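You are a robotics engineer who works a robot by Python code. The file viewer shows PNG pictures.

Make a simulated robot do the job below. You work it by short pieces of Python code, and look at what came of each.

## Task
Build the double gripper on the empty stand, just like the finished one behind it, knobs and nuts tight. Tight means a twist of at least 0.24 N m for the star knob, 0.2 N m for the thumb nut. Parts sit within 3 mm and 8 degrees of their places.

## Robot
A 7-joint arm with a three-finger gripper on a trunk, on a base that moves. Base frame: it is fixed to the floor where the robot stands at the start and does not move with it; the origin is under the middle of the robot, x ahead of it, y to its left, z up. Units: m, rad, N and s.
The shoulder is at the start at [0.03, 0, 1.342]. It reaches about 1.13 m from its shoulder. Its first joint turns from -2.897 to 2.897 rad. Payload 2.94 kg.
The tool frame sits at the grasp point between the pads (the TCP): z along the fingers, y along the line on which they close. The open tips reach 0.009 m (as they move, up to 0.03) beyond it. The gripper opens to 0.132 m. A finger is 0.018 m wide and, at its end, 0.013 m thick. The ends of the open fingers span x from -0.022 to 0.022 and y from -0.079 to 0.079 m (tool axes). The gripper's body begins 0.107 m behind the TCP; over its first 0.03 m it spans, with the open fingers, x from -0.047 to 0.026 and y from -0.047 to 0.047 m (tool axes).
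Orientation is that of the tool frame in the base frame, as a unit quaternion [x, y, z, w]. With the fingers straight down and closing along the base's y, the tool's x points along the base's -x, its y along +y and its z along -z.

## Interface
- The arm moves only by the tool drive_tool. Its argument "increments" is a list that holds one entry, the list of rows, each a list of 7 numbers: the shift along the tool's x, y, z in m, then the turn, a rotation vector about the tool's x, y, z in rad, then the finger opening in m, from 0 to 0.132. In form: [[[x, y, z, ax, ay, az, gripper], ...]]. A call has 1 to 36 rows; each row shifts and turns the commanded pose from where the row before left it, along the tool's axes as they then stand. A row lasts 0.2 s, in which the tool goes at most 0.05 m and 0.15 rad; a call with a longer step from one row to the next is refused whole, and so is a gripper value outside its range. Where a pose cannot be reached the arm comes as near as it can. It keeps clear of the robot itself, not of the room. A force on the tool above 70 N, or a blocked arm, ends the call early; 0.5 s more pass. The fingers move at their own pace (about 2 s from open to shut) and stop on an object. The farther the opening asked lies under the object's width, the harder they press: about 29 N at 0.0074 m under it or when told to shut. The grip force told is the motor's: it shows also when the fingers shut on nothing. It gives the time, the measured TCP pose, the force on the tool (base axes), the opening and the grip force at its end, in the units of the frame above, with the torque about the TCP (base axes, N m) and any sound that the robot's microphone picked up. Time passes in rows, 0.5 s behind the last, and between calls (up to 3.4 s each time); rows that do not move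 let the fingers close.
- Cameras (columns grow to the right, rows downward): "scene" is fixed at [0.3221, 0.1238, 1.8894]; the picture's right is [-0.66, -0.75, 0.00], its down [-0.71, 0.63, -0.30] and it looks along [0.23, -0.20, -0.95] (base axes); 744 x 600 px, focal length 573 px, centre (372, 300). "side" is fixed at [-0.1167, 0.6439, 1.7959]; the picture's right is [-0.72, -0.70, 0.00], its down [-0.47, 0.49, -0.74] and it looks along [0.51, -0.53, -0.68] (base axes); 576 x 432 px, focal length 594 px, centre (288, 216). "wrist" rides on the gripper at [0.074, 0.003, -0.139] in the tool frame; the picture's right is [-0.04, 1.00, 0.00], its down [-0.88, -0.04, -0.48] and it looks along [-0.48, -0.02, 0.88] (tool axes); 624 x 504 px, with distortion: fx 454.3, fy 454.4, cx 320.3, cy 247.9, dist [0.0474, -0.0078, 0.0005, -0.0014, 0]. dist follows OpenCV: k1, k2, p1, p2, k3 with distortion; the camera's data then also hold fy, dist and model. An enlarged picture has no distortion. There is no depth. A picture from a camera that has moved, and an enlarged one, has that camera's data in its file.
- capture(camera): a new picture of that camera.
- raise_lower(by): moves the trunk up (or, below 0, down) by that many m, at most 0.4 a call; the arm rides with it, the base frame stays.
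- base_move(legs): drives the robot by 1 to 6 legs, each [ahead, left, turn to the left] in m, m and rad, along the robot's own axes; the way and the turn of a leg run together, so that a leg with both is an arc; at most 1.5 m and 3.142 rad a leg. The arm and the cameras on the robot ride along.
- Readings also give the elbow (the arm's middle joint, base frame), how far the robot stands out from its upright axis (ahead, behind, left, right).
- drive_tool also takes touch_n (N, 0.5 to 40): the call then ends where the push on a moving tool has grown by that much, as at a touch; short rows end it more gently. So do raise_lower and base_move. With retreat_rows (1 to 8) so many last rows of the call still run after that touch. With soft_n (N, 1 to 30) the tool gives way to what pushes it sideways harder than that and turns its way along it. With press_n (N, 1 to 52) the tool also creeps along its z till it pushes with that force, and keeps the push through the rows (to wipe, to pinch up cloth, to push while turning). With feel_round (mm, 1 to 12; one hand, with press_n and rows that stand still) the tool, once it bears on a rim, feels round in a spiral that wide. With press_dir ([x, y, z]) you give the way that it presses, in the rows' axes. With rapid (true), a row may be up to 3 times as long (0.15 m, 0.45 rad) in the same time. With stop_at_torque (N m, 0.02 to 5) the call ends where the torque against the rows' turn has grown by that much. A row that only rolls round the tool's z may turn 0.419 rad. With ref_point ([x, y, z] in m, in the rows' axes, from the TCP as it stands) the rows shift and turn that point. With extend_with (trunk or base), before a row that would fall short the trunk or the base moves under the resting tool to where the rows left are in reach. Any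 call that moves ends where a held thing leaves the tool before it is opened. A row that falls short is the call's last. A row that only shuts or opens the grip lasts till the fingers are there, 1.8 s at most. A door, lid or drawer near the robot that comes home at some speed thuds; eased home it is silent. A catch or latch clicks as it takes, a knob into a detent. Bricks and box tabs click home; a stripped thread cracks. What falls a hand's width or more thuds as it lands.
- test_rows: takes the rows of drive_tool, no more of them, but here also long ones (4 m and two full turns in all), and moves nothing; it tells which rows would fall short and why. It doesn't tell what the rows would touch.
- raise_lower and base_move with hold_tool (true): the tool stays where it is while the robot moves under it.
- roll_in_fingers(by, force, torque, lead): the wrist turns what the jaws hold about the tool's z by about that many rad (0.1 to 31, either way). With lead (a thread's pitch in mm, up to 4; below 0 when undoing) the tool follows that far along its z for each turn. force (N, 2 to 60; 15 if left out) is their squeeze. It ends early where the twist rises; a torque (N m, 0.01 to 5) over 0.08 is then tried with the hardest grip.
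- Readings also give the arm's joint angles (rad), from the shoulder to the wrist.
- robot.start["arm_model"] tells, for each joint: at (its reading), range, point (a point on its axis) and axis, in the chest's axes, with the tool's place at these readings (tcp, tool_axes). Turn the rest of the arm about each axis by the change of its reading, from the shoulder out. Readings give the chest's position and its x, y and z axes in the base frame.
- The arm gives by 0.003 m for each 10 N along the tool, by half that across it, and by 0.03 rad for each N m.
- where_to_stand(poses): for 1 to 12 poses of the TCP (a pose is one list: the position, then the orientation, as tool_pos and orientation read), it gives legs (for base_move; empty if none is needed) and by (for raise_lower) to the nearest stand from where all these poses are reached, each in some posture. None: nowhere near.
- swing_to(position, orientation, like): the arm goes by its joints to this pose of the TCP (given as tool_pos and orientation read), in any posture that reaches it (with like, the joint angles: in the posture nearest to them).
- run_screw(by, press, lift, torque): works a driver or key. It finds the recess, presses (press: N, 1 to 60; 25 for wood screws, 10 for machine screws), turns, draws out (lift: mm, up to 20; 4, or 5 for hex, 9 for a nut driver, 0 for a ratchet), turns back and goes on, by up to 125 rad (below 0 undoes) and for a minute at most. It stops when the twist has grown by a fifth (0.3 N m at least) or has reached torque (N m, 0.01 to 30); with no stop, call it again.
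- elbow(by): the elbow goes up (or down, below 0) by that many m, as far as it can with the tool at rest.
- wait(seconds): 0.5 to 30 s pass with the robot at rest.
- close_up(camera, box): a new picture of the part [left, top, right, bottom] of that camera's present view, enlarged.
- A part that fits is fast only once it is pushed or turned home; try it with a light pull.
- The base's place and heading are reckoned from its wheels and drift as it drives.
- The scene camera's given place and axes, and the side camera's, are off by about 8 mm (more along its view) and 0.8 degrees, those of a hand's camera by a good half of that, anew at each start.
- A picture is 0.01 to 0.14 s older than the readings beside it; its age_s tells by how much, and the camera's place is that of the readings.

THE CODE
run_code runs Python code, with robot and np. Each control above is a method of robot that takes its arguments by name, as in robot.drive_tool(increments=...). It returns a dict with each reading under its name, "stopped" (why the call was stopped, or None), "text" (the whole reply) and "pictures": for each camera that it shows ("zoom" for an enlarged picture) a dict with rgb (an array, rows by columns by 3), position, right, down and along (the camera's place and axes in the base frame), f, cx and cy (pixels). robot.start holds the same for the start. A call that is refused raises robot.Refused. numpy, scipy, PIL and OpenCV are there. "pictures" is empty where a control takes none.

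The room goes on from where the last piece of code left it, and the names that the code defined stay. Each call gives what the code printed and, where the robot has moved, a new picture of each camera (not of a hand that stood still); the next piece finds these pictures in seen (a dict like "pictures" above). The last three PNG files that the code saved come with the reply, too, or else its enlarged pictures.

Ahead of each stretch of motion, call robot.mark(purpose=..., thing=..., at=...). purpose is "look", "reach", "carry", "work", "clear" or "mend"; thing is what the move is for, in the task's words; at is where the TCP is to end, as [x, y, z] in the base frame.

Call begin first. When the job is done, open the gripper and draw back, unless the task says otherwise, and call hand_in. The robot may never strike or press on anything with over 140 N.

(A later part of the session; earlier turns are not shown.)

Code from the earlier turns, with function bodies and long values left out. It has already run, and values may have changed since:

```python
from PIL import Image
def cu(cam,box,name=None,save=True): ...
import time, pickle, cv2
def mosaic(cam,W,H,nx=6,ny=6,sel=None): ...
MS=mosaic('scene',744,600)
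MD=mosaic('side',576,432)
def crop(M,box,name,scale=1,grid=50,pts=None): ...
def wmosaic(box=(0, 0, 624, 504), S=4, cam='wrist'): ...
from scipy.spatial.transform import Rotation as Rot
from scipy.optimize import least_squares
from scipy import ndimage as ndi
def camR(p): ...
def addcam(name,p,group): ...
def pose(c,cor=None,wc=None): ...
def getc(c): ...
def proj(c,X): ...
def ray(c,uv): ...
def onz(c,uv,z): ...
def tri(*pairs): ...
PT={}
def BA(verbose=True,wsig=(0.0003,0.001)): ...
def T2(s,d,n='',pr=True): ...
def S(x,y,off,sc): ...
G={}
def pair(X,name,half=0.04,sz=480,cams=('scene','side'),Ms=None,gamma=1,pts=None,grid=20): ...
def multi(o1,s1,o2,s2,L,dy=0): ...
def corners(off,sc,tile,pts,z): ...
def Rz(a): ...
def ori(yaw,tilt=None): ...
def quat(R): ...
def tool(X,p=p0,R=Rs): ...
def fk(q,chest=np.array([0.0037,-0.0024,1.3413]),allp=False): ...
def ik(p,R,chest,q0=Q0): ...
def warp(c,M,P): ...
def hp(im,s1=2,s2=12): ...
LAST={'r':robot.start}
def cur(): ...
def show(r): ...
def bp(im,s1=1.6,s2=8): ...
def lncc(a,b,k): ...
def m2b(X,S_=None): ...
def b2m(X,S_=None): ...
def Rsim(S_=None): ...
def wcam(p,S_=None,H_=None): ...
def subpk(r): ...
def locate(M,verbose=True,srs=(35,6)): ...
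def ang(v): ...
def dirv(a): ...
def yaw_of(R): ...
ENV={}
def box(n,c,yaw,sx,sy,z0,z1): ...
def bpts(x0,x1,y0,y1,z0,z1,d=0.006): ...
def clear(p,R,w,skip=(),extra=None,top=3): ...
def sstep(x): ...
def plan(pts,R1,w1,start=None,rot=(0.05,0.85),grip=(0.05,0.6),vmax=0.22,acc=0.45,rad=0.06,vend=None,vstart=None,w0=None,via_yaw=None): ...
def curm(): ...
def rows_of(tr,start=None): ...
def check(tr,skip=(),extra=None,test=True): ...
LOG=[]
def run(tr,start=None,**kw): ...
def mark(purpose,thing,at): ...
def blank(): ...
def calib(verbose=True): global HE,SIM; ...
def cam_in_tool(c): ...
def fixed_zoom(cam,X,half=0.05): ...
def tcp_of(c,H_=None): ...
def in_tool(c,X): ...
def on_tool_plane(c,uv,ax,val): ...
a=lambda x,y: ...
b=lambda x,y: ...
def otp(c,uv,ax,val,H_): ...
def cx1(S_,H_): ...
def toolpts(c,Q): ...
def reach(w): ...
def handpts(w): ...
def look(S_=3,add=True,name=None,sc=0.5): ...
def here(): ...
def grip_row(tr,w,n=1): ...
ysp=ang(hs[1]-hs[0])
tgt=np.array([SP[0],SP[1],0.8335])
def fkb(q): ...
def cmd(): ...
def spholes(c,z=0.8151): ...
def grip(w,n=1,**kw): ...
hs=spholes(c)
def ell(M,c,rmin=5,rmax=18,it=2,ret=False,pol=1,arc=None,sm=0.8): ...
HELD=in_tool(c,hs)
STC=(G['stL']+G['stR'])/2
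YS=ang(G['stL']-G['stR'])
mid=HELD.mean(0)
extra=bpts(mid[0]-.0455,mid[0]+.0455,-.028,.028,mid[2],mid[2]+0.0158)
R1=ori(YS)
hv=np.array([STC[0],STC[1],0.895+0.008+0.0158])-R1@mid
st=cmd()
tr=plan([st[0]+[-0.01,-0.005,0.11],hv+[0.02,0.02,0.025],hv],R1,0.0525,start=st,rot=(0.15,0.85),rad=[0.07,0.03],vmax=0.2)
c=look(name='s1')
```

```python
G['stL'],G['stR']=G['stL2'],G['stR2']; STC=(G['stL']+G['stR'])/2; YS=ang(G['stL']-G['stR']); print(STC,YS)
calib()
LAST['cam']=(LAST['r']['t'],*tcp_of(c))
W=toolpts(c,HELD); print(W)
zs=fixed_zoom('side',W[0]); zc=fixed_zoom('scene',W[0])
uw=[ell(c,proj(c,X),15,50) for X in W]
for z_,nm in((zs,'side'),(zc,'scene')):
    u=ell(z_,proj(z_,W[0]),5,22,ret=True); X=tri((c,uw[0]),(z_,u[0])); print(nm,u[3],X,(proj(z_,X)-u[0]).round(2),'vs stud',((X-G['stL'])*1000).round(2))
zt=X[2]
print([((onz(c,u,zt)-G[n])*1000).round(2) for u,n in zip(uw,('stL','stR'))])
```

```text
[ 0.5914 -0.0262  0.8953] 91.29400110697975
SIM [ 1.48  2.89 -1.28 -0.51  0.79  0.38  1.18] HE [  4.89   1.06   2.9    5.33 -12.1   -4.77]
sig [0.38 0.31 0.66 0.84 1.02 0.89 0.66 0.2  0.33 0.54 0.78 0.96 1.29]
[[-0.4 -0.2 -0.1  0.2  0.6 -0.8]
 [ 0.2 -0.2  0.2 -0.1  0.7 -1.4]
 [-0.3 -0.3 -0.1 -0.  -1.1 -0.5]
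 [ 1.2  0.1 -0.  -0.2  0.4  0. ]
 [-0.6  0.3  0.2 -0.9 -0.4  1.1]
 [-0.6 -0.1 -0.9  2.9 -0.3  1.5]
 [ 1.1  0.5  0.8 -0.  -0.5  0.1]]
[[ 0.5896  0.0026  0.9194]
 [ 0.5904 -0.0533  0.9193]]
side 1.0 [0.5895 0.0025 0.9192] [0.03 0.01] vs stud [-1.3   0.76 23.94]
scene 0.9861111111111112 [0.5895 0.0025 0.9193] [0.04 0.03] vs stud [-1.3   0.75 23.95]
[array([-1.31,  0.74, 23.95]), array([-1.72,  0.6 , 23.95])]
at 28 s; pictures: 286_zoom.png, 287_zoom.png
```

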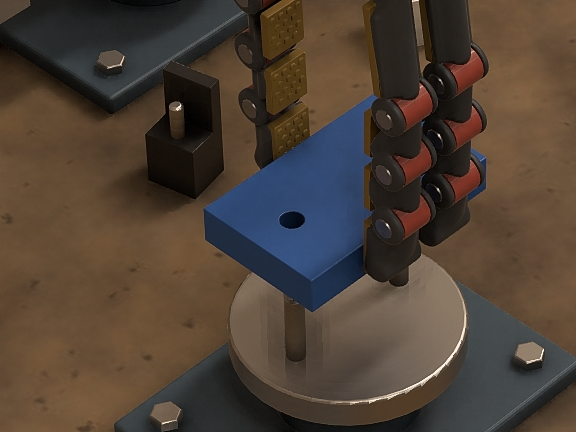

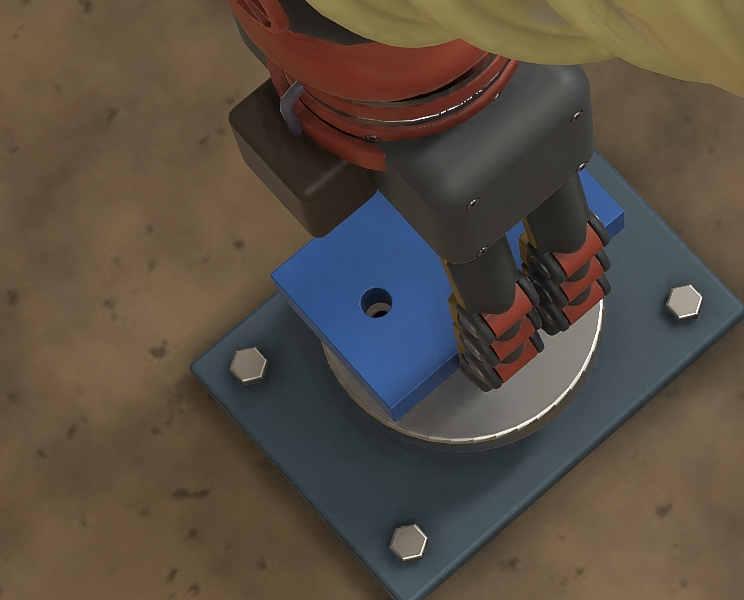

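```python
st=cmd(); p=st[0]+[0.0015,-0.00067,0]; R1=Rz(np.radians(0.42))@st[1]
tr=plan([p-[0,0,0.003],p-[0,0,0.058]],R1,0.0525,start=st,rot=(0,0.08),rad=0.002,vmax=0.03,acc=0.1)
r=run(tr,start=st,touch_n=5)
c=look()
W=toolpts(c,HELD); print(W)
def meas2(c,X,rw=(15,50),rs=(5,22),cams=('side',),pol=1):
    uw=ell(c,proj(c,X),*rw,ret=True,pol=pol); prs=[(c,uw[0])]; oks=[uw[3]]
    for cn in cams:
        z_=fixed_zoom(cn,X); u=ell(z_,proj(z_,X),*rs,ret=True,pol=pol); prs.append((z_,u[0])); oks.append(u[3])
    Y=tri(*prs); print('   meas',Y,'ok',np.round(oks,2),'res',[np.abs(proj(a,Y)-b).max().round(2) for a,b in prs]); return Y
X=meas2(c,W[0])
```

```text
t 29.7 p [ 0.5944 -0.0248  0.9127] yaw 91.30 zaxis [-0.0042 -0.0043 -1.    ] F [-0.8, 0.0, -2.2] T [0.0, 0.03, -0.05] w 0.056 gf 11.6 stop stopped in row 7: the force on the tool changed by as much as was asked; the commanded pose now lies on the row's line, as far along as the tool got
    ["joints allow a turn about the tool's z of: [4.538, -1.396]", "stopped in row 7: the force on the tool changed by as much as was asked; the commanded pose now lies on the row's line, as far along as the tool got"]
   map p [ 0.5929 -0.0277  0.9139] yaw 91.27 err mm [ 0.1  0.3 34.1] rot err mrad [-3.8  3.4 -2.6] q [-0.035, 0.209, 0.599, 1.868, -0.003, 0.466, -1.557] chest z 1.1879
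locate n 71 rms px 0.37 dt mm [ 0.13 -0.41  0.35] drot mrad [0.1 1.2 0.4] sig [0.07 0.03 0.03 0.11 0.2  0.08]
   cam tcp [ 0.5922 -0.0275  0.9134] yaw 91.38 z [-0.0039 -0.0023 -1.    ] read-cam mm [ 0.7 -0.3  0.5]
[[ 0.5915  0.0016  0.8945]
 [ 0.5928 -0.0542  0.8945]]
   meas [0.5914 0.0018 0.8938] ok [0.82 0.88] res [np.float64(0.56), np.float64(0.23)]
at 30 s; pictures: scene, wrist, side, none.png
```

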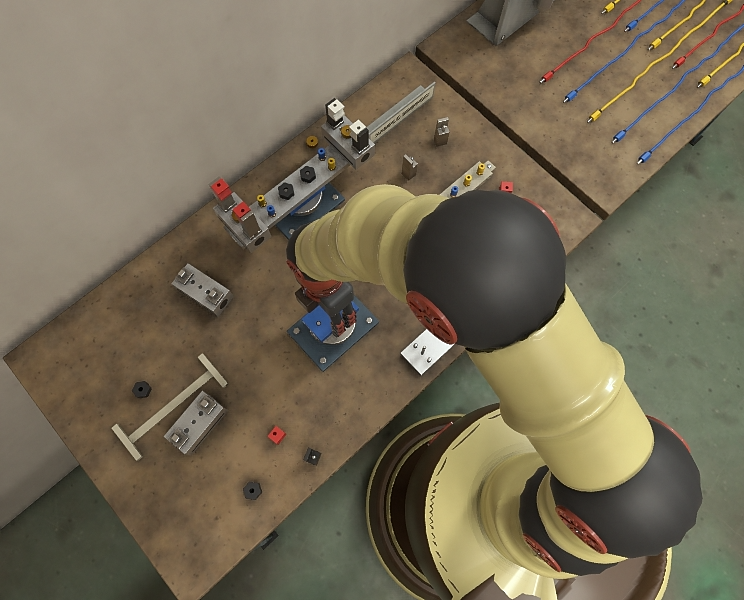

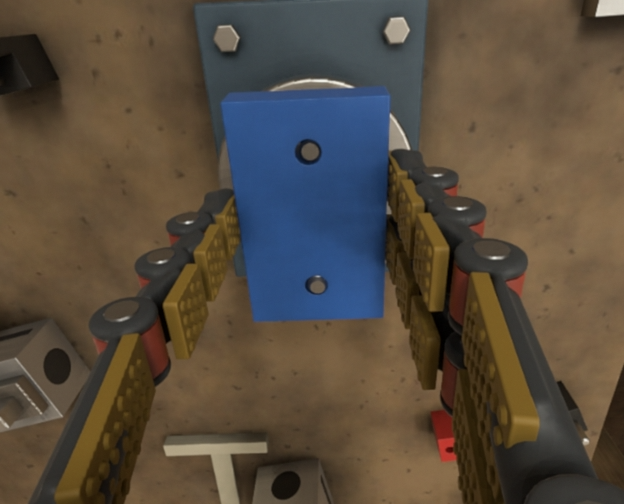

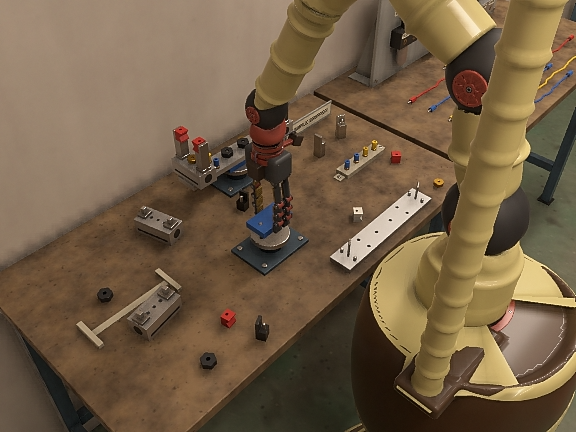

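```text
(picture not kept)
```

```python
def fixcmd(tr,start,p=None):
    p=here()[0] if p is None else p
    P=[start]+[(a,b) for a,b,_ in tr]; best=None
    for (a,Ra),(b,Rb) in zip(P[:-1],P[1:]):
        d=b-a; L=d@d
        if L<1e-12: continue
        t=np.clip((p-a)@d/L,0,1); q=a+t*d; e=np.linalg.norm(q-p)
        if best is None or e<best[0]: best=(e,q,Ra@Rot.from_rotvec(t*Rot.from_matrix(Ra.T@Rb).as_rotvec()).as_matrix())
    LAST['cmd']=(best[1],best[2]); print('   cmd now',best[1])
fixcmd(tr,st)
st=cmd(); p=st[0]+[-0.0006,0,0]
tr=plan([p-[0,0,0.002],p-[0,0,0.033]],st[1],0.0525,start=st,rad=0.001,vmax=0.025,acc=0.1,vend=(0.008,0.012))
r=run(tr,start=st,touch_n=8)
c=look(); fixcmd(tr,st)
W=toolpts(c,HELD); print(W)
zs=fixed_zoom('side',W[0]); crop(zs,[0,0,576,432],'s1',1,0);
```

```text
cmd now [ 0.5928 -0.028   0.9134]
t 30.8 p [ 0.5928 -0.0261  0.9113] yaw 91.30 zaxis [-0.0042 -0.0043 -1.    ] F [-1.5, -1.1, -2.7] T [-0.05, 0.03, -0.04] w 0.056 gf 11.3 stop stopped in row 3: the force on the tool changed by as much as was asked; the commanded pose now lies on the row's line, as far along as the tool got
    ["joints allow a turn about the tool's z of: [4.538, -1.396]", "stopped in row 3: the force on the tool changed by as much as was asked; the commanded pose now lies on the row's line, as far along as the tool got"]
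   map p [ 0.5913 -0.029   0.9125] yaw 91.27 err mm [-0.9 -1.  32.1] rot err mrad [-3.8  3.4 -2.6] q [-0.035, 0.209, 0.6, 1.868, -0.005, 0.463, -1.557] chest z 1.1878
locate n 70 rms px 0.39 dt mm [ 0.69 -0.15 -1.4 ] drot mrad [2.9 3.6 0.2] sig [0.07 0.03 0.03 0.13 0.21 0.09]
   cam tcp [ 0.5922 -0.0276  0.9115] yaw 91.36 z [-0.005  -0.0016 -1.    ] read-cam mm [-0.9 -1.4  1. ]
   cmd now [ 0.5923 -0.028   0.9115]
[[ 0.5916  0.0015  0.8926]
 [ 0.5928 -0.0544  0.8925]]
at 31 s; pictures: scene, wrist, side, none.png, s1.png
```

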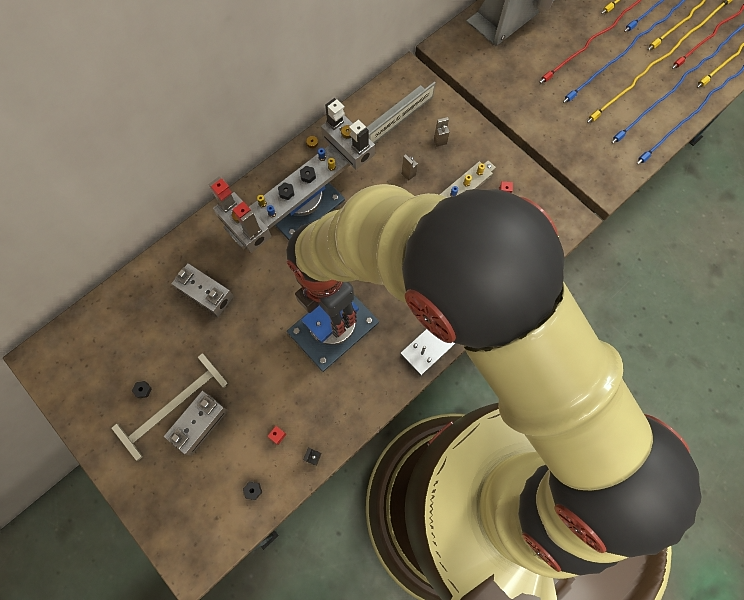

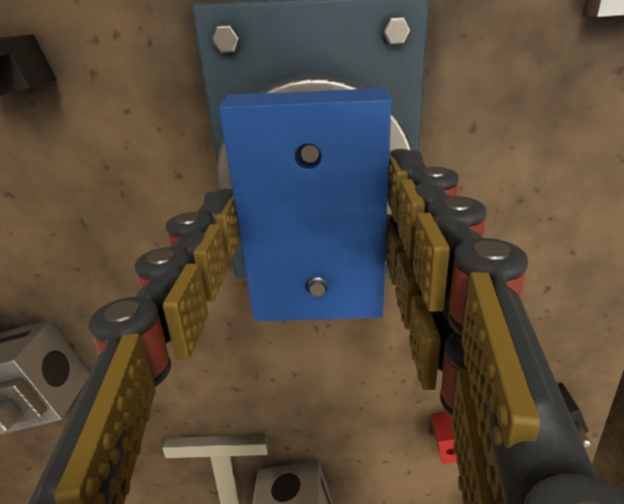

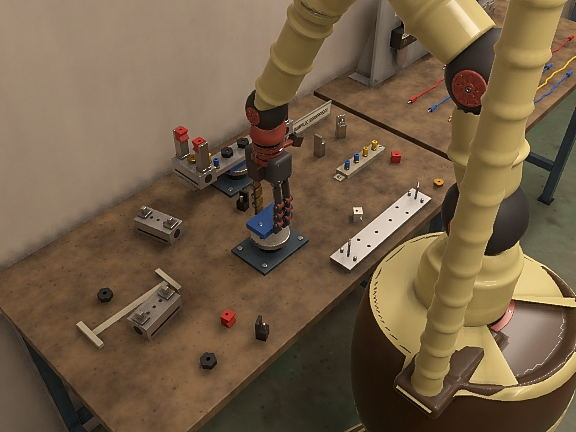

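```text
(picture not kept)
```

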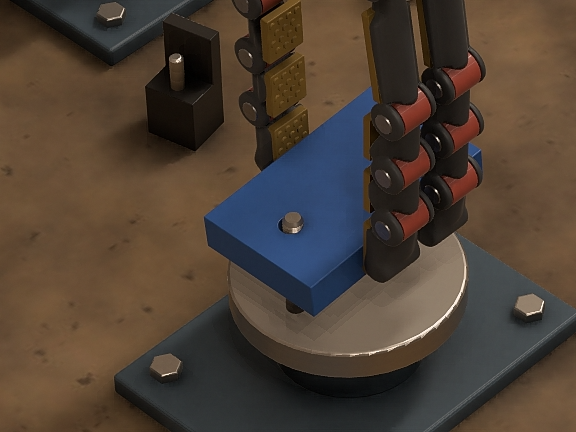

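```python
zc=fixed_zoom('scene',W.mean(0))
Image.fromarray(np.hstack([crop(c,[620,230,1220,1030],None,1.1,100),np.pad(crop(zs,[180,150,500,330],None,2.2,50),((0,880-396),(0,0),(0,0)))])).save('s1.png')
print(LOG[-1])
```

```text
t: 30.8
tool_pos: [0.5928, -0.0261, 0.9113]
orientation: [0.715, -0.699, 0.0, 0.003]
wrist_force: [-1.5, -1.1, -2.7]
wrist_torque: [-0.05, 0.03, -0.04]
gripper_width: 0.056
gripper_force: 11.3
joint angles: [-0.035, 0.209, 0.6, 1.868, -0.005, 0.463, -1.557]
elbow: [0.3676, -0.0327, 1.5328]
joints allow a turn about the tool's z of: [4.538, -1.396]
trunk travel left (down, up): [-0.254, 0.286]
robot x, y, heading: [0.1023, -0.0396, -0.004]
stands out: [0.546, 0.299, 0.273, 0.27]
chest position: [0.1055, -0.0398, 1.1878]
chest axes: [[1.0, -0.0027, -0.0042], [0.0027, 1.0, -0.0011], [0.0042, 0.0011, 1.0]]
stopped in row 3: the force on the tool changed by as much as was asked; the commanded pose now lies on the row's line, as far along as the tool got
at 31 s; pictures: s1.png
```

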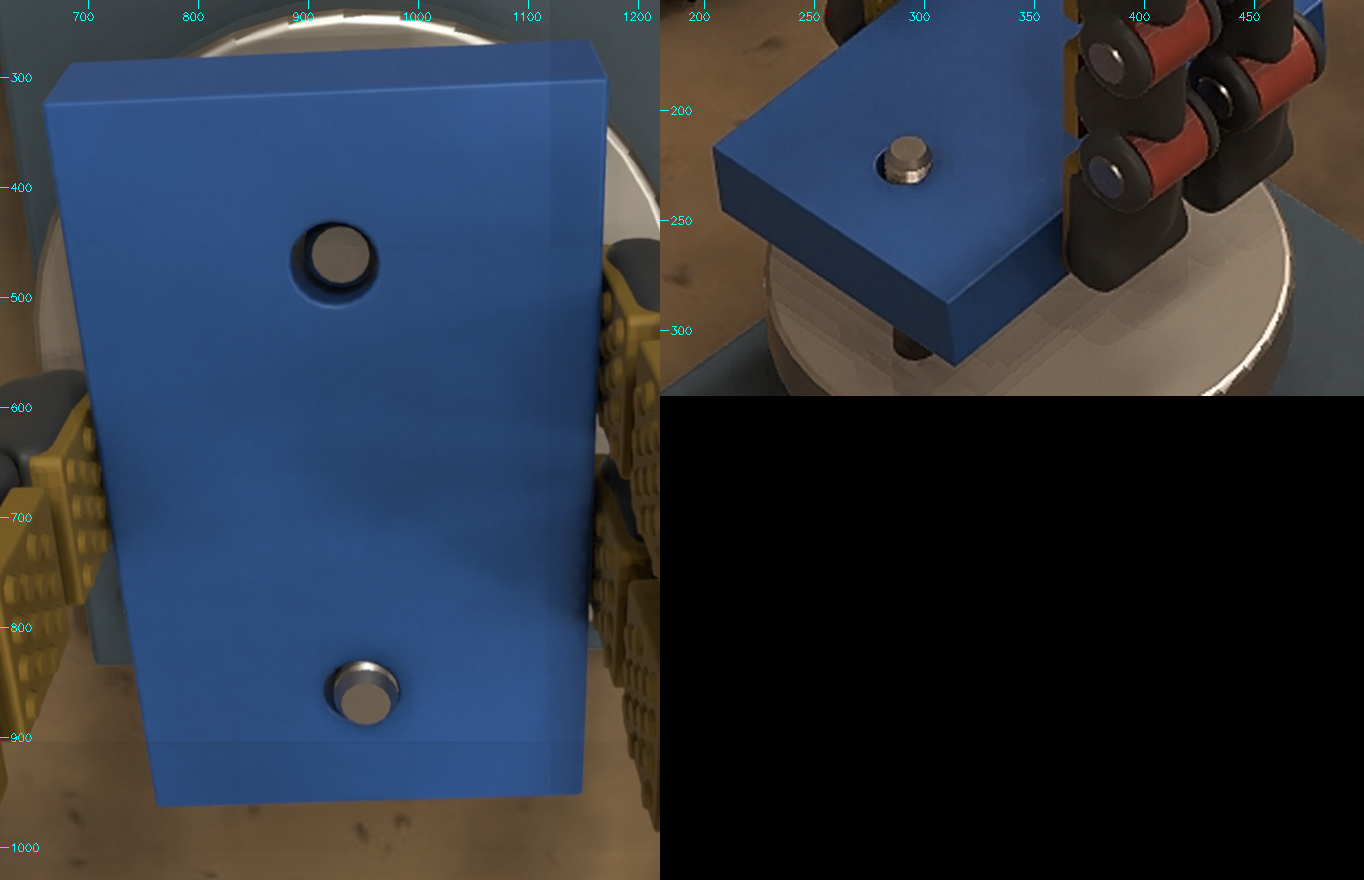

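```python
def fitpose(obs,R,t):
    # obs: list of (cam, model point, uv)
    def res(p): 
        Rr=Rot.from_rotvec(p[3:]).as_matrix()@R
        return np.concatenate([proj(cc,Rr@np.array(X)+t+p[:3])-u for cc,X,u in obs])
    s=least_squares(res,np.zeros(6),x_scale=1e-3,loss='soft_l1'); Rr=Rot.from_rotvec(s.x[3:]).as_matrix()@R
    print('   pose',t+s.x[:3],'yaw %.2f'%ang(Rr[:,0]),'up',Rr[:,2],'res',np.abs(s.fun).max().round(1)); return Rr,t+s.x[3-3:3]
a=lambda x,y:S(x,y,(620,230),1.1); b=lambda x,y:S(x-660,y,(180,150),2.2)
L,Wd=0.0455,0.028
obs=[(c,[-L,-Wd,0],a(45,103)),(c,[-L,Wd,0],a(607,77)),(c,[L,Wd,0],a(582,794)),(c,[L,-Wd,0],a(157,806)),(c,[-L,-Wd,-.0158],a(72,63)),(c,[-L,Wd,-.0158],a(590,40)),
 (zs,[L,-Wd,0],b(713,147)),(zs,[L,Wd,0],b(948,303)),(zs,[L,Wd,-.0158],b(955,367)),(zs,[L,-Wd,-.0158],b(722,208))]
Rr,t=fitpose(obs,Rz(np.radians(YS)),W.mean(0)); print((t-STC)*1000)
for z in(0,-0.0158): print([((t+Rr@[sg*0.028,0,z]-G[n])*1000).round(2) for sg,n in((1,'stL'),(-1,'stR'))])
```

```text
pose [ 0.5921 -0.0255  0.8929] yaw 91.39 up [0.0055 0.0577 0.9983] res 1.8
[ 0.6227  0.7258 -2.3815]
[array([ 0.58,  0.74, -3.99]), array([ 0.67,  0.71, -0.77])]
[array([  0.49,  -0.17, -19.76]), array([  0.58,  -0.2 , -16.55])]
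at 31 s; pictures: none, as the robot has not moved
```

```python
st=cmd(); ctr=t+[0,0,-0.008]; dR=Rot.from_rotvec([0.055,-0.003,0]).as_matrix()
def about(p,R,ctr,dR,f=1.0):
    d=Rot.from_rotvec(f*Rot.from_matrix(dR).as_rotvec()).as_matrix(); return ctr+d@(p-ctr),d@R
tr=[]
for f,dz in [(0.35,0),(0.7,0.0005),(1,0.0015)]+[(1,z) for z in np.r_[np.arange(0.005,0.024,0.004),np.arange(0.024,0.0321,0.002)]]:
    p,R=about(st[0],st[1],ctr,dR,f); tr.append((p+np.array([-0.0008,-0.0003,0])*f-[0,0,dz],R,0.0525))
r=run(tr,start=st,touch_n=9)
c=look(); 
if r['stopped']: fixcmd(tr,st)
zs=fixed_zoom('side',STC-[0,0,0.03]); crop(zs,[0,0,576,432],'s1',1,0);
```

```text
t 33.6 p [ 0.5934 -0.0271  0.882 ] yaw 91.45 zaxis [ 0.0021  0.0566 -0.9984] F [0.7, -1.0, 1.5] T [0.14, 0.06, 0.01] w 0.0554 gf 11.7 stop None
    ["joints allow a turn about the tool's z of: [4.712, -1.222]"]
   map p [ 0.5919 -0.03    0.8833] yaw 91.43 err mm [ 0.5 -0.2  3.9] rot err mrad [2.1 0.1 0.2] q [0.002, 0.253, 0.637, 1.845, 0.15, 0.407, -1.738] chest z 1.188
locate n 58 rms px 0.31 dt mm [-0.51  0.9   0.92] drot mrad [-3.5 -0.1  0.2] sig [0.05 0.02 0.02 0.1  0.17 0.08]
   cam tcp [ 0.5913 -0.0289  0.8834] yaw 91.45 z [ 0.0007  0.0561 -0.9984] read-cam mm [ 0.6 -1.1 -0.2]
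at 34 s; pictures: scene, wrist, side, none.png, s1.png
```

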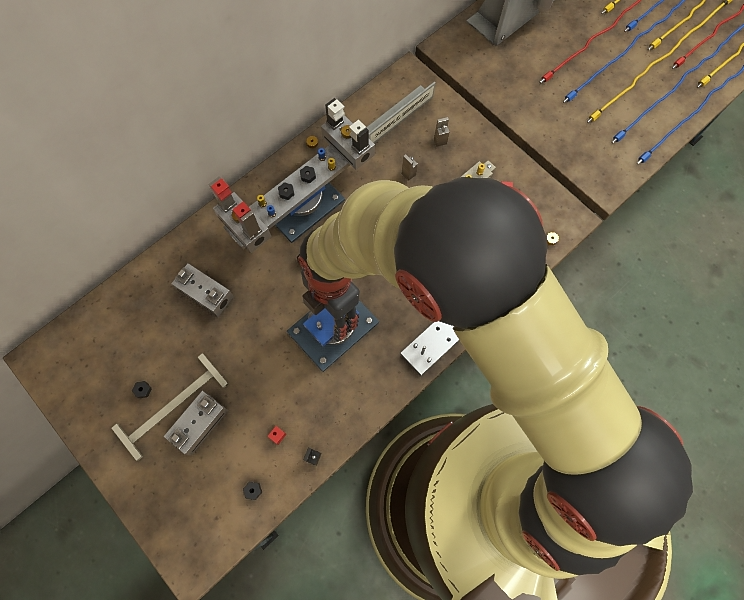

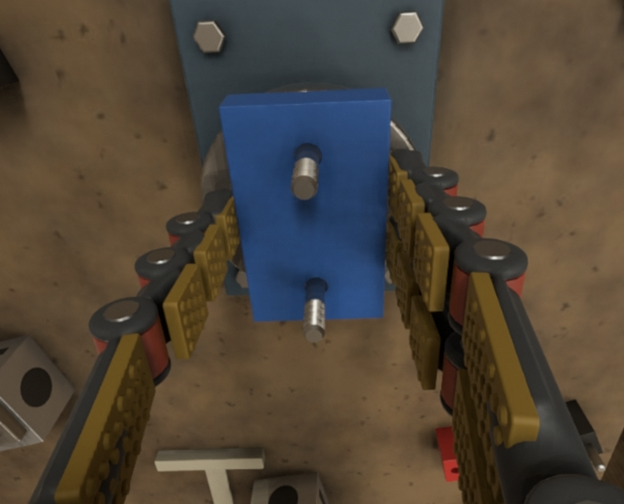

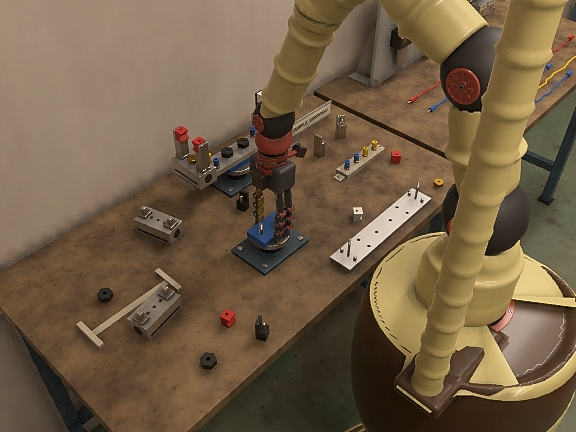

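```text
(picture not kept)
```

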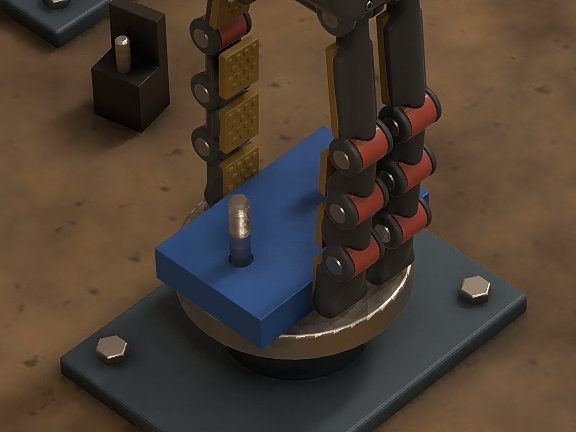

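```python
b=lambda x,y:S(x,y,(0,0),1)
def edge_fit(cams,edges,R,t,free=(0,1,2,3,4,5),rng=4,it=3,verbose=True,prior=None):
    """edges: list per cam of (A,B) model segments; fits pose to image edges"""
    p=np.zeros(6)
    for k in range(it):
        Rr=Rot.from_rotvec(p[3:]).as_matrix()@R; tt=t+p[:3]; D=[]
        for cc,E in zip(cams,edges):
            im=ndi.gaussian_filter(cc['rgb'].astype(float),(0.8,0.8,0)); rg=rng*cc['f']/np.linalg.norm(tt-pose(cc)[1])/1000*(0.5**k); rg=max(rg,2.0)
            for A,B in E:
                X=np.array(A)+np.linspace(0.1,0.9,12)[:,None]*(np.array(B)-np.array(A)); U=proj(cc,X@Rr.T+tt); d=U[-1]-U[0]; d/=np.linalg.norm(d); n=np.array([-d[1],d[0]])
                o=np.arange(-rg,rg,0.25); P=U[:,None]+o[None,:,None]*n-0.5
                V=np.stack([ndi.map_coordinates(im[...,ch],[P[...,1],P[...,0]],order=1) for ch in range(3)],-1); Gd=np.linalg.norm(np.gradient(V,axis=1),axis=-1)
                D.append((cc,X,U+o[Gd.argmax(1)][:,None]*n,n))
        def res(q):
            pp=np.zeros(6); pp[list(free)]=q; Rq=Rot.from_rotvec(pp[3:]).as_matrix()@R
            return np.concatenate([(proj(cc,X@Rq.T+t+pp[:3])-U)@n for cc,X,U,n in D]+([pp/prior] if prior is not None else []))
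        s=least_squares(res,p[list(free)],x_scale=1e-3,loss='cauchy',f_scale=0.7); p[list(free)]=s.x
    Rr=Rot.from_rotvec(p[3:]).as_matrix()@R
    if verbose: print('   edgefit',t+p[:3],'yaw %.2f'%ang(Rr[:,0]),'up',Rr[:,2],'inl %.2f'%np.mean(np.abs(s.fun)<1))
    return Rr,t+p[:3]
top=[[-L,-Wd,0],[-L,Wd,0],[L,Wd,0],[L,-Wd,0]]; E=[(top[i],top[(i+1)%4]) for i in range(4)]
Es=[(top[2],top[3]),(top[3],[0,-Wd,0]),(top[2],[0.025,Wd,0]),([L,Wd,-.0158],[L,-Wd,-.0158])]
Rr,t=edge_fit([c,zs],[E,Es],Rz(np.radians(YS)),np.array([STC[0],STC[1],0.8652]))
print((t-STC)*1000, in_tool(c,t))
# flange height from its rim in the first mosaics
for z in np.arange(0.847,0.8525,0.001):
    u=[]
    for cn,q in(('scene',[S(218,575,(1650,1400),1.1),S(532,575,(1650,1400),1.1),S(372,427,(1650,1400),1.1),S(378,728,(1650,1400),1.1)]),('side',[S(242,470,(1350,1100),1.6),S(623,470,(1350,1100),1.6),S(440,337,(1350,1100),1.6),S(430,603,(1350,1100),1.6)])):
        u.append(np.mean([onz(cn,k,z) for k in q],0)[:2]-STC[:2])
    print(z.round(3),np.round(np.array(u)*1000,1).tolist())
```

```text
edgefit [ 0.5913 -0.0257  0.8652] yaw 91.54 up [0.0014 0.0004 1.    ] inl 0.91
[ -0.131    0.5117 -30.1155] [-0.0022 -0.0001  0.0184]
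0.847 [[0.3, -0.3], [0.4, -1.1]]
0.848 [[0.0, -0.1], [-0.3, -0.4]]
0.849 [[-0.2, 0.0], [-1.1, 0.3]]
0.85 [[-0.5, 0.2], [-1.8, 1.0]]
0.851 [[-0.7, 0.3], [-2.6, 1.7]]
0.852 [[-1.0, 0.4], [-3.3, 2.4]]
at 34 s; pictures: none, as the robot has not moved
```

```python
box('spacer',STC,YS,0.091,0.056,0.849,0.8652)
PL=np.mean([PT[n] for n in('ph_Lb','ph_Lf','ph_Rb','ph_Rf','ph_cL','ph_cR')],0); YP=ang(PT['ph_Lb']+PT['ph_Lf']-PT['ph_Rb']-PT['ph_Rf']); print(PL,YP)
st=(cmd()[0]+[0,0,0.0025],cmd()[1]); LAST['cmd']=st
tgt=np.array([PL[0],PL[1],0.8315]); hv=tgt+[0,0,0.04]
tr0=[(st[0],st[1],0.069)]
tr=plan([st[0]+[0,0,0.075],hv+[0,0,0.06],hv],ori(YP),0.069,start=st,w0=0.069,rot=(0.15,0.7),rad=[0.035,0.04],vmax=0.2)
check(tr0+tr,skip=('spacer',))
mark('clear','blue spacer',st[0]); r=run(tr0,start=st)
mark('reach','plate',tgt); r=run(tr,start=st)
c=look()
def chk(c,names,rw=(8,40)):
    out=[]
    for n in names:
        u0=proj(c,PT[n])
        if not(30<u0[0]<c['rgb'].shape[1]-30 and 30<u0[1]<c['rgb'].shape[0]-30): out.append(None); continue
        u,a_,b_,ok=ell(c,u0,*rw,ret=True); X=onz(c,u,PT[n][2]); print('  ',n,((X-PT[n])*1000).round(2)[:2],'tool',in_tool(c,X),'ok %.2f a %.1f'%(ok,a_)); out.append(X)
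    return out
chk(c,['ph_cL','ph_cR','ph_Rb','ph_Rf']); print((here()[0]-cmd()[0])*1000)
```

```text
[ 0.4385 -0.2561  0.8131] 91.48679426634854
rows 14 clear [(2.2, 'flange', 0), (19.7, 'wp1', 13), (30.1, 'studs', 4), (30.6, 'plate', 13), (38.2, 'stand', 0)]
  test: every row is in reach
t 34.4 p [ 0.5925 -0.0272  0.8799] yaw 91.30 zaxis [-0.0006  0.0565 -0.9984] F [0.0, -0.7, 0.5] T [0.0, -0.01, -0.03] w 0.0689 gf 0.1 stop None
    ['mean force: [0.23, -0.04, 1.2]', "joints allow a turn about the tool's z of: [4.712, -1.222]"]
   map p [ 0.591  -0.0301  0.8812] yaw 91.27 err mm [-0.4 -0.3 -0.7] rot err mrad [ 2.1  3.  -2.5] q [0.003, 0.255, 0.641, 1.845, 0.152, 0.403, -1.74] chest z 1.1879
t 38.0 p [ 0.4405 -0.2534  0.8696] yaw 91.46 zaxis [-0.      0.0028 -1.    ] F [0.1, 0.3, 1.1] T [0.01, 0.0, 0.02] w 0.0689 gf 0.1 stop None
    ["joints allow a turn about the tool's z of: [5.061, -0.698]"]
   map p [ 0.4391 -0.256   0.8706] yaw 91.44 err mm [ 0.6  0.1 -0.9] rot err mrad [ 3.3 -0.8 -0.9] q [0.604, 0.119, 0.737, 2.021, 0.005, 0.265, -2.21] chest z 1.1893
locate n 17 rms px 0.47 dt mm [ 1.53 -0.84  0.38] drot mrad [-0.4  0.9 -0.5] sig [0.23 0.23 0.33 1.02 1.25 0.46]
   cam tcp [ 0.4382 -0.2557  0.8716] yaw 91.53 z [-0.0011  0.0008 -1.    ] read-cam mm [ 0.9 -0.3 -1. ]
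   ph_cL [-0.09  0.24] tool [-0.0278 -0.0003  0.0586] ok 0.97 a 28.1
   ph_cR [-0.12  0.18] tool [ 0.0282 -0.0002  0.0586] ok 0.99 a 32.1
[-0.2907  0.3842  0.1326]
at 38 s; pictures: scene, wrist, side, none.png
```

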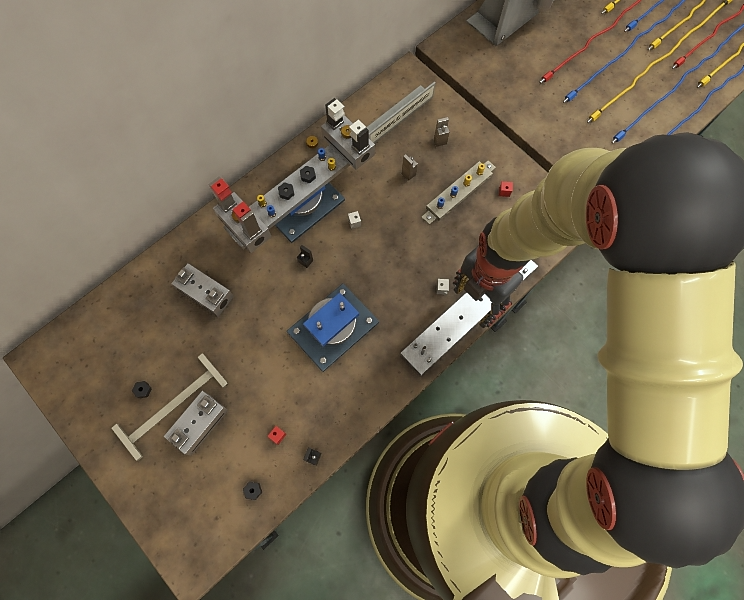

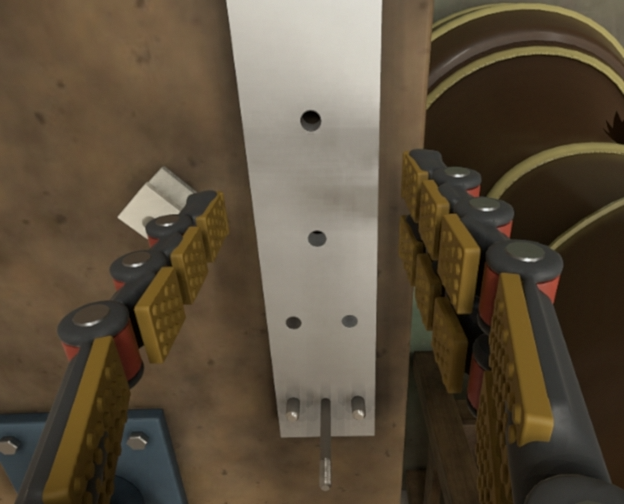

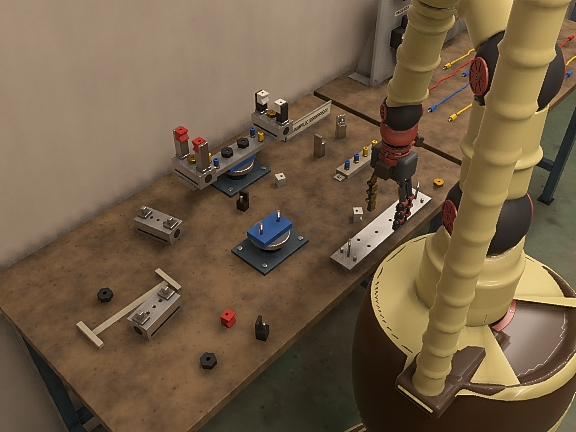

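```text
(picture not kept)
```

```python
st=cmd()
tr=plan([tgt],ori(YP),0.069,start=st,vmax=0.07,acc=0.2)
check(tr,test=False)
r=run(tr,start=st)
c=look(add=False); X=chk(c,['ph_cL','ph_cR'],(15,55))
assert all(np.linalg.norm(x-PT[n])<0.0015 for x,n in zip(X,['ph_cL','ph_cR']))
r=run([(*cmd(),0.055),(*cmd(),0.050)],start=cmd())
c=look(add=False); X=chk(c,['ph_cL','ph_cR','ph_Lb','ph_Lf'],(15,55))
```

```text
rows 5 clear [(-0.1, 'wp1', 4), (3.9, 'table', 4), (5.5, 'plate', 3)]
t 39.3 p [ 0.4393 -0.2533  0.83  ] yaw 91.46 zaxis [-0.0014  0.0014 -1.    ] F [-1.0, -0.2, -0.7] T [-0.04, 0.03, 0.0] w 0.0689 gf 0.1 stop None
    ["joints allow a turn about the tool's z of: [5.236, -0.698]"]
   map p [ 0.438  -0.2558  0.8311] yaw 91.44 err mm [-0.5  0.2 -0.4] rot err mrad [ 1.9  0.6 -0.9] q [0.604, 0.202, 0.787, 1.967, 0.01, 0.183, -2.213] chest z 1.1893
locate n 6 rms px 0.81 dt mm [ 2.45 -0.48  0.01] drot mrad [1.5 8.6 0.9] sig [1.55 0.75 1.45 4.21 9.82 1.94]
   cam tcp [ 0.4388 -0.2551  0.8316] yaw 91.54 z [-0.0115  0.0037 -0.9999] read-cam mm [-0.8 -0.7 -0.5]
   ph_cL [0.24 0.4 ] tool [-0.0273 -0.0001  0.0186] ok 0.96 a 33.7
   ph_cR [0.25 0.17] tool [ 0.0288 -0.0001  0.0184] ok 0.65 a 39.4
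t 40.9 p [ 0.4396 -0.2535  0.8305] yaw 91.30 zaxis [-0.0014  0.0014 -1.    ] F [0.1, -0.8, 0.6] T [0.04, -0.24, -0.08] w 0.0576 gf 28.3 stop None
    ['mean force: [-0.14, 0.05, 1.65]', "joints allow a turn about the tool's z of: [5.236, -0.698]"]
   map p [ 0.4383 -0.256   0.8316] yaw 91.27 err mm [-0.2  0.   0.1] rot err mrad [ 1.9  0.6 -3.7] q [0.604, 0.202, 0.785, 1.967, 0.012, 0.185, -2.215] chest z 1.1893
locate n 7 rms px 0.46 dt mm [ 0.9   0.09 -0.97] drot mrad [ 0.  -0.3  0.7] sig [0.26 0.28 0.48 1.59 1.87 0.8 ]
   cam tcp [ 0.4388 -0.255   0.831 ] yaw 91.47 z [-0.0024  0.0025 -1.    ] read-cam mm [-0.5 -1.   0.6]
   ph_cL [0.33 0.28] tool [-0.0271 -0.      0.0179] ok 1.00 a 33.8
   ph_cR [0.29 0.24] tool [ 0.0289 -0.      0.0178] ok 0.65 a 39.4
   ph_Lb [0.38 0.32] tool [-0.0771 -0.0151  0.018 ] ok 1.00 a 28.2
   ph_Lf [0.39 0.45] tool [-0.0772  0.0149  0.0181] ok 1.00 a 28.5
at 41 s; pictures: scene, wrist, side, none.png
```

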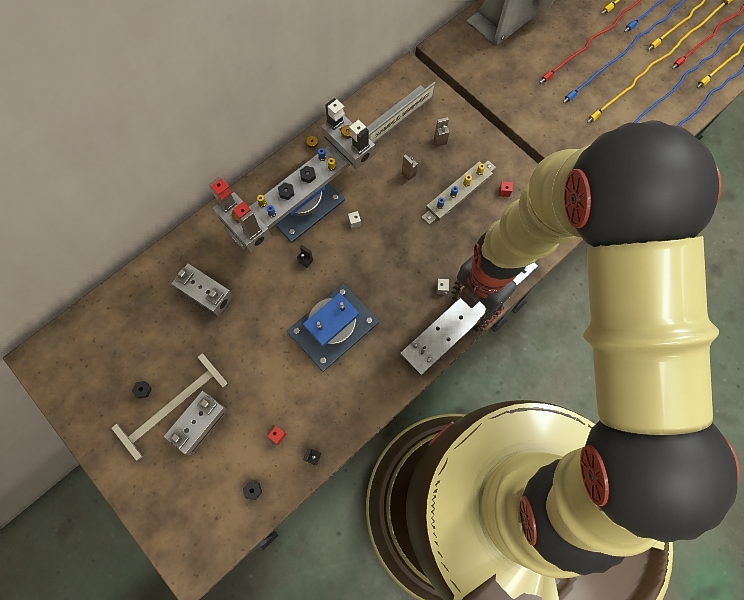

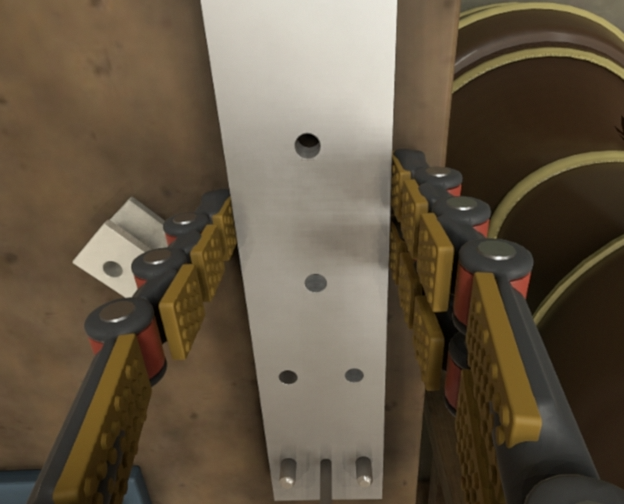

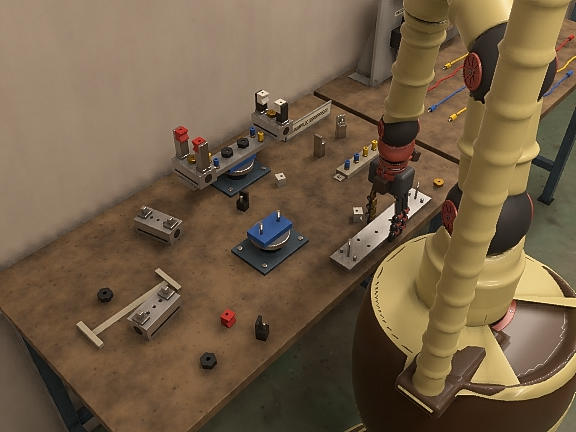

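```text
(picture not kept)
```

```python
HELD=np.array([[-0.0271,0,0.0179],[0.0289,0,0.0179]]); mid=HELD.mean(0)
for n in('plate','plate_sL','plate_sR'): ENV.pop(n)
extra=bpts(mid[0]-.166,mid[0]+.166,-.029,.029,mid[2],mid[2]+0.0138,0.008)
R1=ori(YS); hv=np.array([STC[0],STC[1],0.8953+0.006+0.0138])-R1@mid
st=cmd()
tr=plan([st[0]+[0,0,0.12],hv+[0,0,0.035],hv],R1,0.050,start=st,rad=[0.07,0.02],vmax=0.17,acc=0.3,vend=(0.012,0.03))
check(tr,extra=extra)
mark('carry','plate',hv-[0,0,0.036])
r=run(tr,start=st)
c=look()
W=toolpts(c,HELD); print(W)
XL=meas2(c,W[0],cams=('side',))
Q=toolpts(c,np.array([[-0.0771,-0.015,0.018],[-0.0771,0.015,0.018],[0.0789,0.015,0.018]]))
X2=meas2(c,Q[0],(12,45),cams=('side','scene')); X3=meas2(c,Q[1],(12,45),cams=('side','scene'))
uR=ell(c,proj(c,W[1]),20,55,ret=True); print(uR)
```

```text
rows 17 clear [(6.1, 'table', 0), (6.3, 'studs', 16), (9.6, 'wp1', 0), (36.1, 'spacer', 16), (51.3, 'flange', 16)]
  test: every row is in reach
t 45.5 p [ 0.593  -0.0219  0.9319] yaw 91.30 zaxis [-0.0028 -0.     -1.    ] F [0.6, -0.1, -7.4] T [0.03, -0.02, -0.01] w 0.0576 gf 28.1 stop None
    ["joints allow a turn about the tool's z of: [4.538, -1.396]"]
   map p [ 0.5915 -0.0248  0.9331] yaw 91.27 err mm [0.1 0.5 0.1] rot err mrad [ 0.5  2.  -0.3] q [-0.042, 0.159, 0.606, 1.869, 0.003, 0.504, -1.557] chest z 1.1892
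locate n 48 rms px 0.35 dt mm [-0.92 -0.37  0.02] drot mrad [-0.8 -1.1  2.8] sig [0.07 0.03 0.03 0.11 0.18 0.07]
   cam tcp [ 0.5906 -0.0235  0.9326] yaw 91.39 z [-0.002   0.0002 -1.    ] read-cam mm [ 0.8 -1.4  0.5]
[[ 0.59    0.0036  0.9147]
 [ 0.5913 -0.0523  0.9147]]
   meas [0.59   0.0035 0.9149] ok [0.99 1.  ] res [np.float64(0.22), np.float64(0.09)]
   meas [0.6038 0.0538 0.9148] ok [1. 1. 1.] res [np.float64(0.45), np.float64(0.25), np.float64(0.33)]
   meas [0.5738 0.0531 0.9148] ok [1. 1. 1.] res [np.float64(0.39), np.float64(0.23), np.float64(0.33)]
(array([922.9243, 438.3946]), np.float64(39.60865910160434), np.float64(38.109332391211154), np.float64(0.9027777777777778))
at 45 s; pictures: scene, wrist, side, none.png
```

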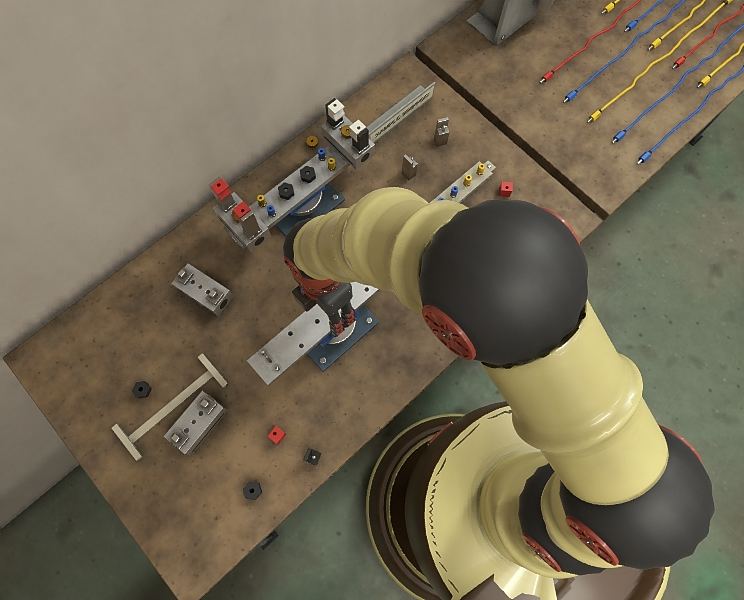

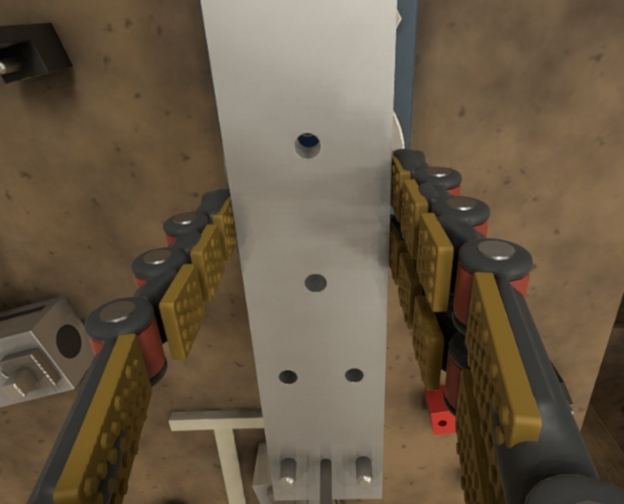

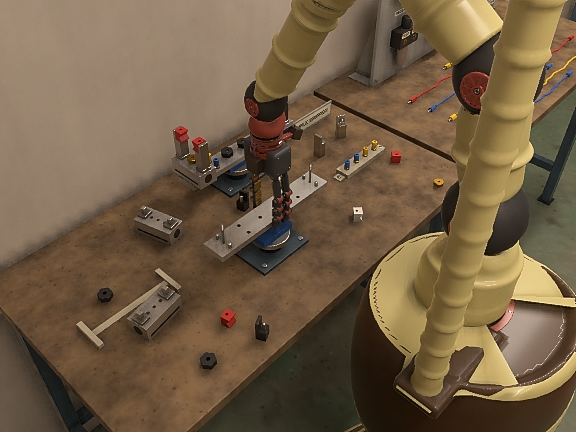

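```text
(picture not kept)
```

```python
r=show(robot.wait(seconds=0.5)); print(r['joint angles'],r['chest position'])
c=look(); W=toolpts(c,HELD); print((W-np.array([G['stL'],G['stR']]))*1000)
```

```text
t 46.0 p [ 0.5929 -0.0218  0.9319] yaw 91.30 zaxis [-0.0028 -0.     -1.    ] F [-0.9, 0.2, -6.9] T [0.01, 0.01, 0.04] w 0.0576 gf 28.3 stop None
    ['mean force: [0.04, 0.16, -7.09]']
[-0.042, 0.159, 0.606, 1.869, 0.002, 0.504, -1.557] [0.1059, -0.0396, 1.1891]
locate n 50 rms px 0.37 dt mm [-0.77 -0.81  0.03] drot mrad [ 0.  -0.8  2.2] sig [0.07 0.03 0.03 0.11 0.19 0.08]
   cam tcp [ 0.5908 -0.0237  0.9326] yaw 91.39 z [-0.0022  0.0003 -1.    ] read-cam mm [ 0.6 -1.   0.5]
[[-0.7122  1.6328 19.4485]
 [-0.6194  1.5722 19.4263]]
at 46 s; pictures: scene, wrist, side, none.png
```

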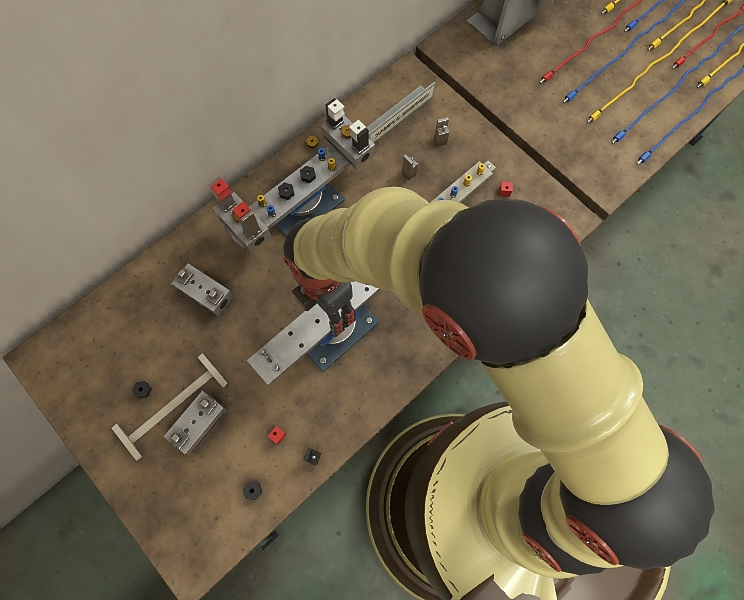

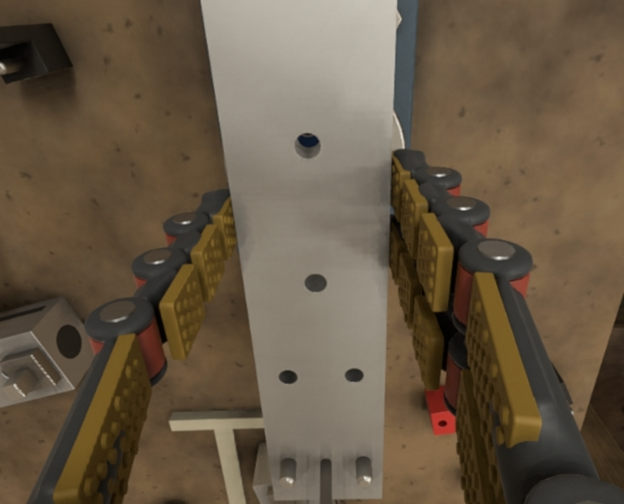

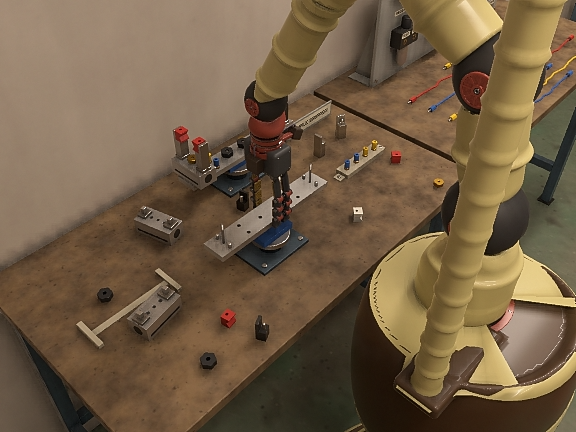

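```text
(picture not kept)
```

```python
def nudge(d,n=3,dR=None,**kw):
    st=cmd(); w=LAST['wcmd']; d=np.array(d,float); tr=[]
    for i in range(1,n+1):
        f=i/n; g=min(1,f*1.5)
        R=st[1] if dR is None else Rot.from_rotvec(g*np.array(dR)).as_matrix()@st[1]
        tr.append((st[0]+d*[g,g,f],R,w))
    return run(tr,start=st,**kw)
r=nudge([0.0006,-0.0016,-0.0042],dR=[0,0,np.radians(-0.08)])
c=look(); W=toolpts(c,HELD); E=(W-np.array([G['stL'],G['stR']])); print(E*1000)
```

```text
t 46.7 p [ 0.5932 -0.025   0.9279] yaw 91.30 zaxis [-0.0028 -0.     -1.    ] F [0.5, -0.3, -7.5] T [0.04, -0.01, -0.02] w 0.0576 gf 28.0 stop None
    ["joints allow a turn about the tool's z of: [4.538, -1.396]"]
   map p [ 0.5917 -0.0279  0.9291] yaw 91.27 err mm [-0.3 -1.   0.3] rot err mrad [0.5 2.  1.1] q [-0.037, 0.166, 0.611, 1.868, 0.002, 0.496, -1.56] chest z 1.1891
locate n 47 rms px 0.33 dt mm [-0.22 -1.82 -0.99] drot mrad [-0.3  1.3  0.3] sig [0.06 0.03 0.02 0.1  0.17 0.07]
   cam tcp [ 0.5911 -0.0263  0.9284] yaw 91.36 z [-0.0025  0.0007 -1.    ] read-cam mm [ 0.6 -1.6  0.7]
[[-0.3592 -1.0097 15.2619]
 [-0.2951 -1.071  15.2155]]
at 47 s; pictures: scene, wrist, side, none.png
```

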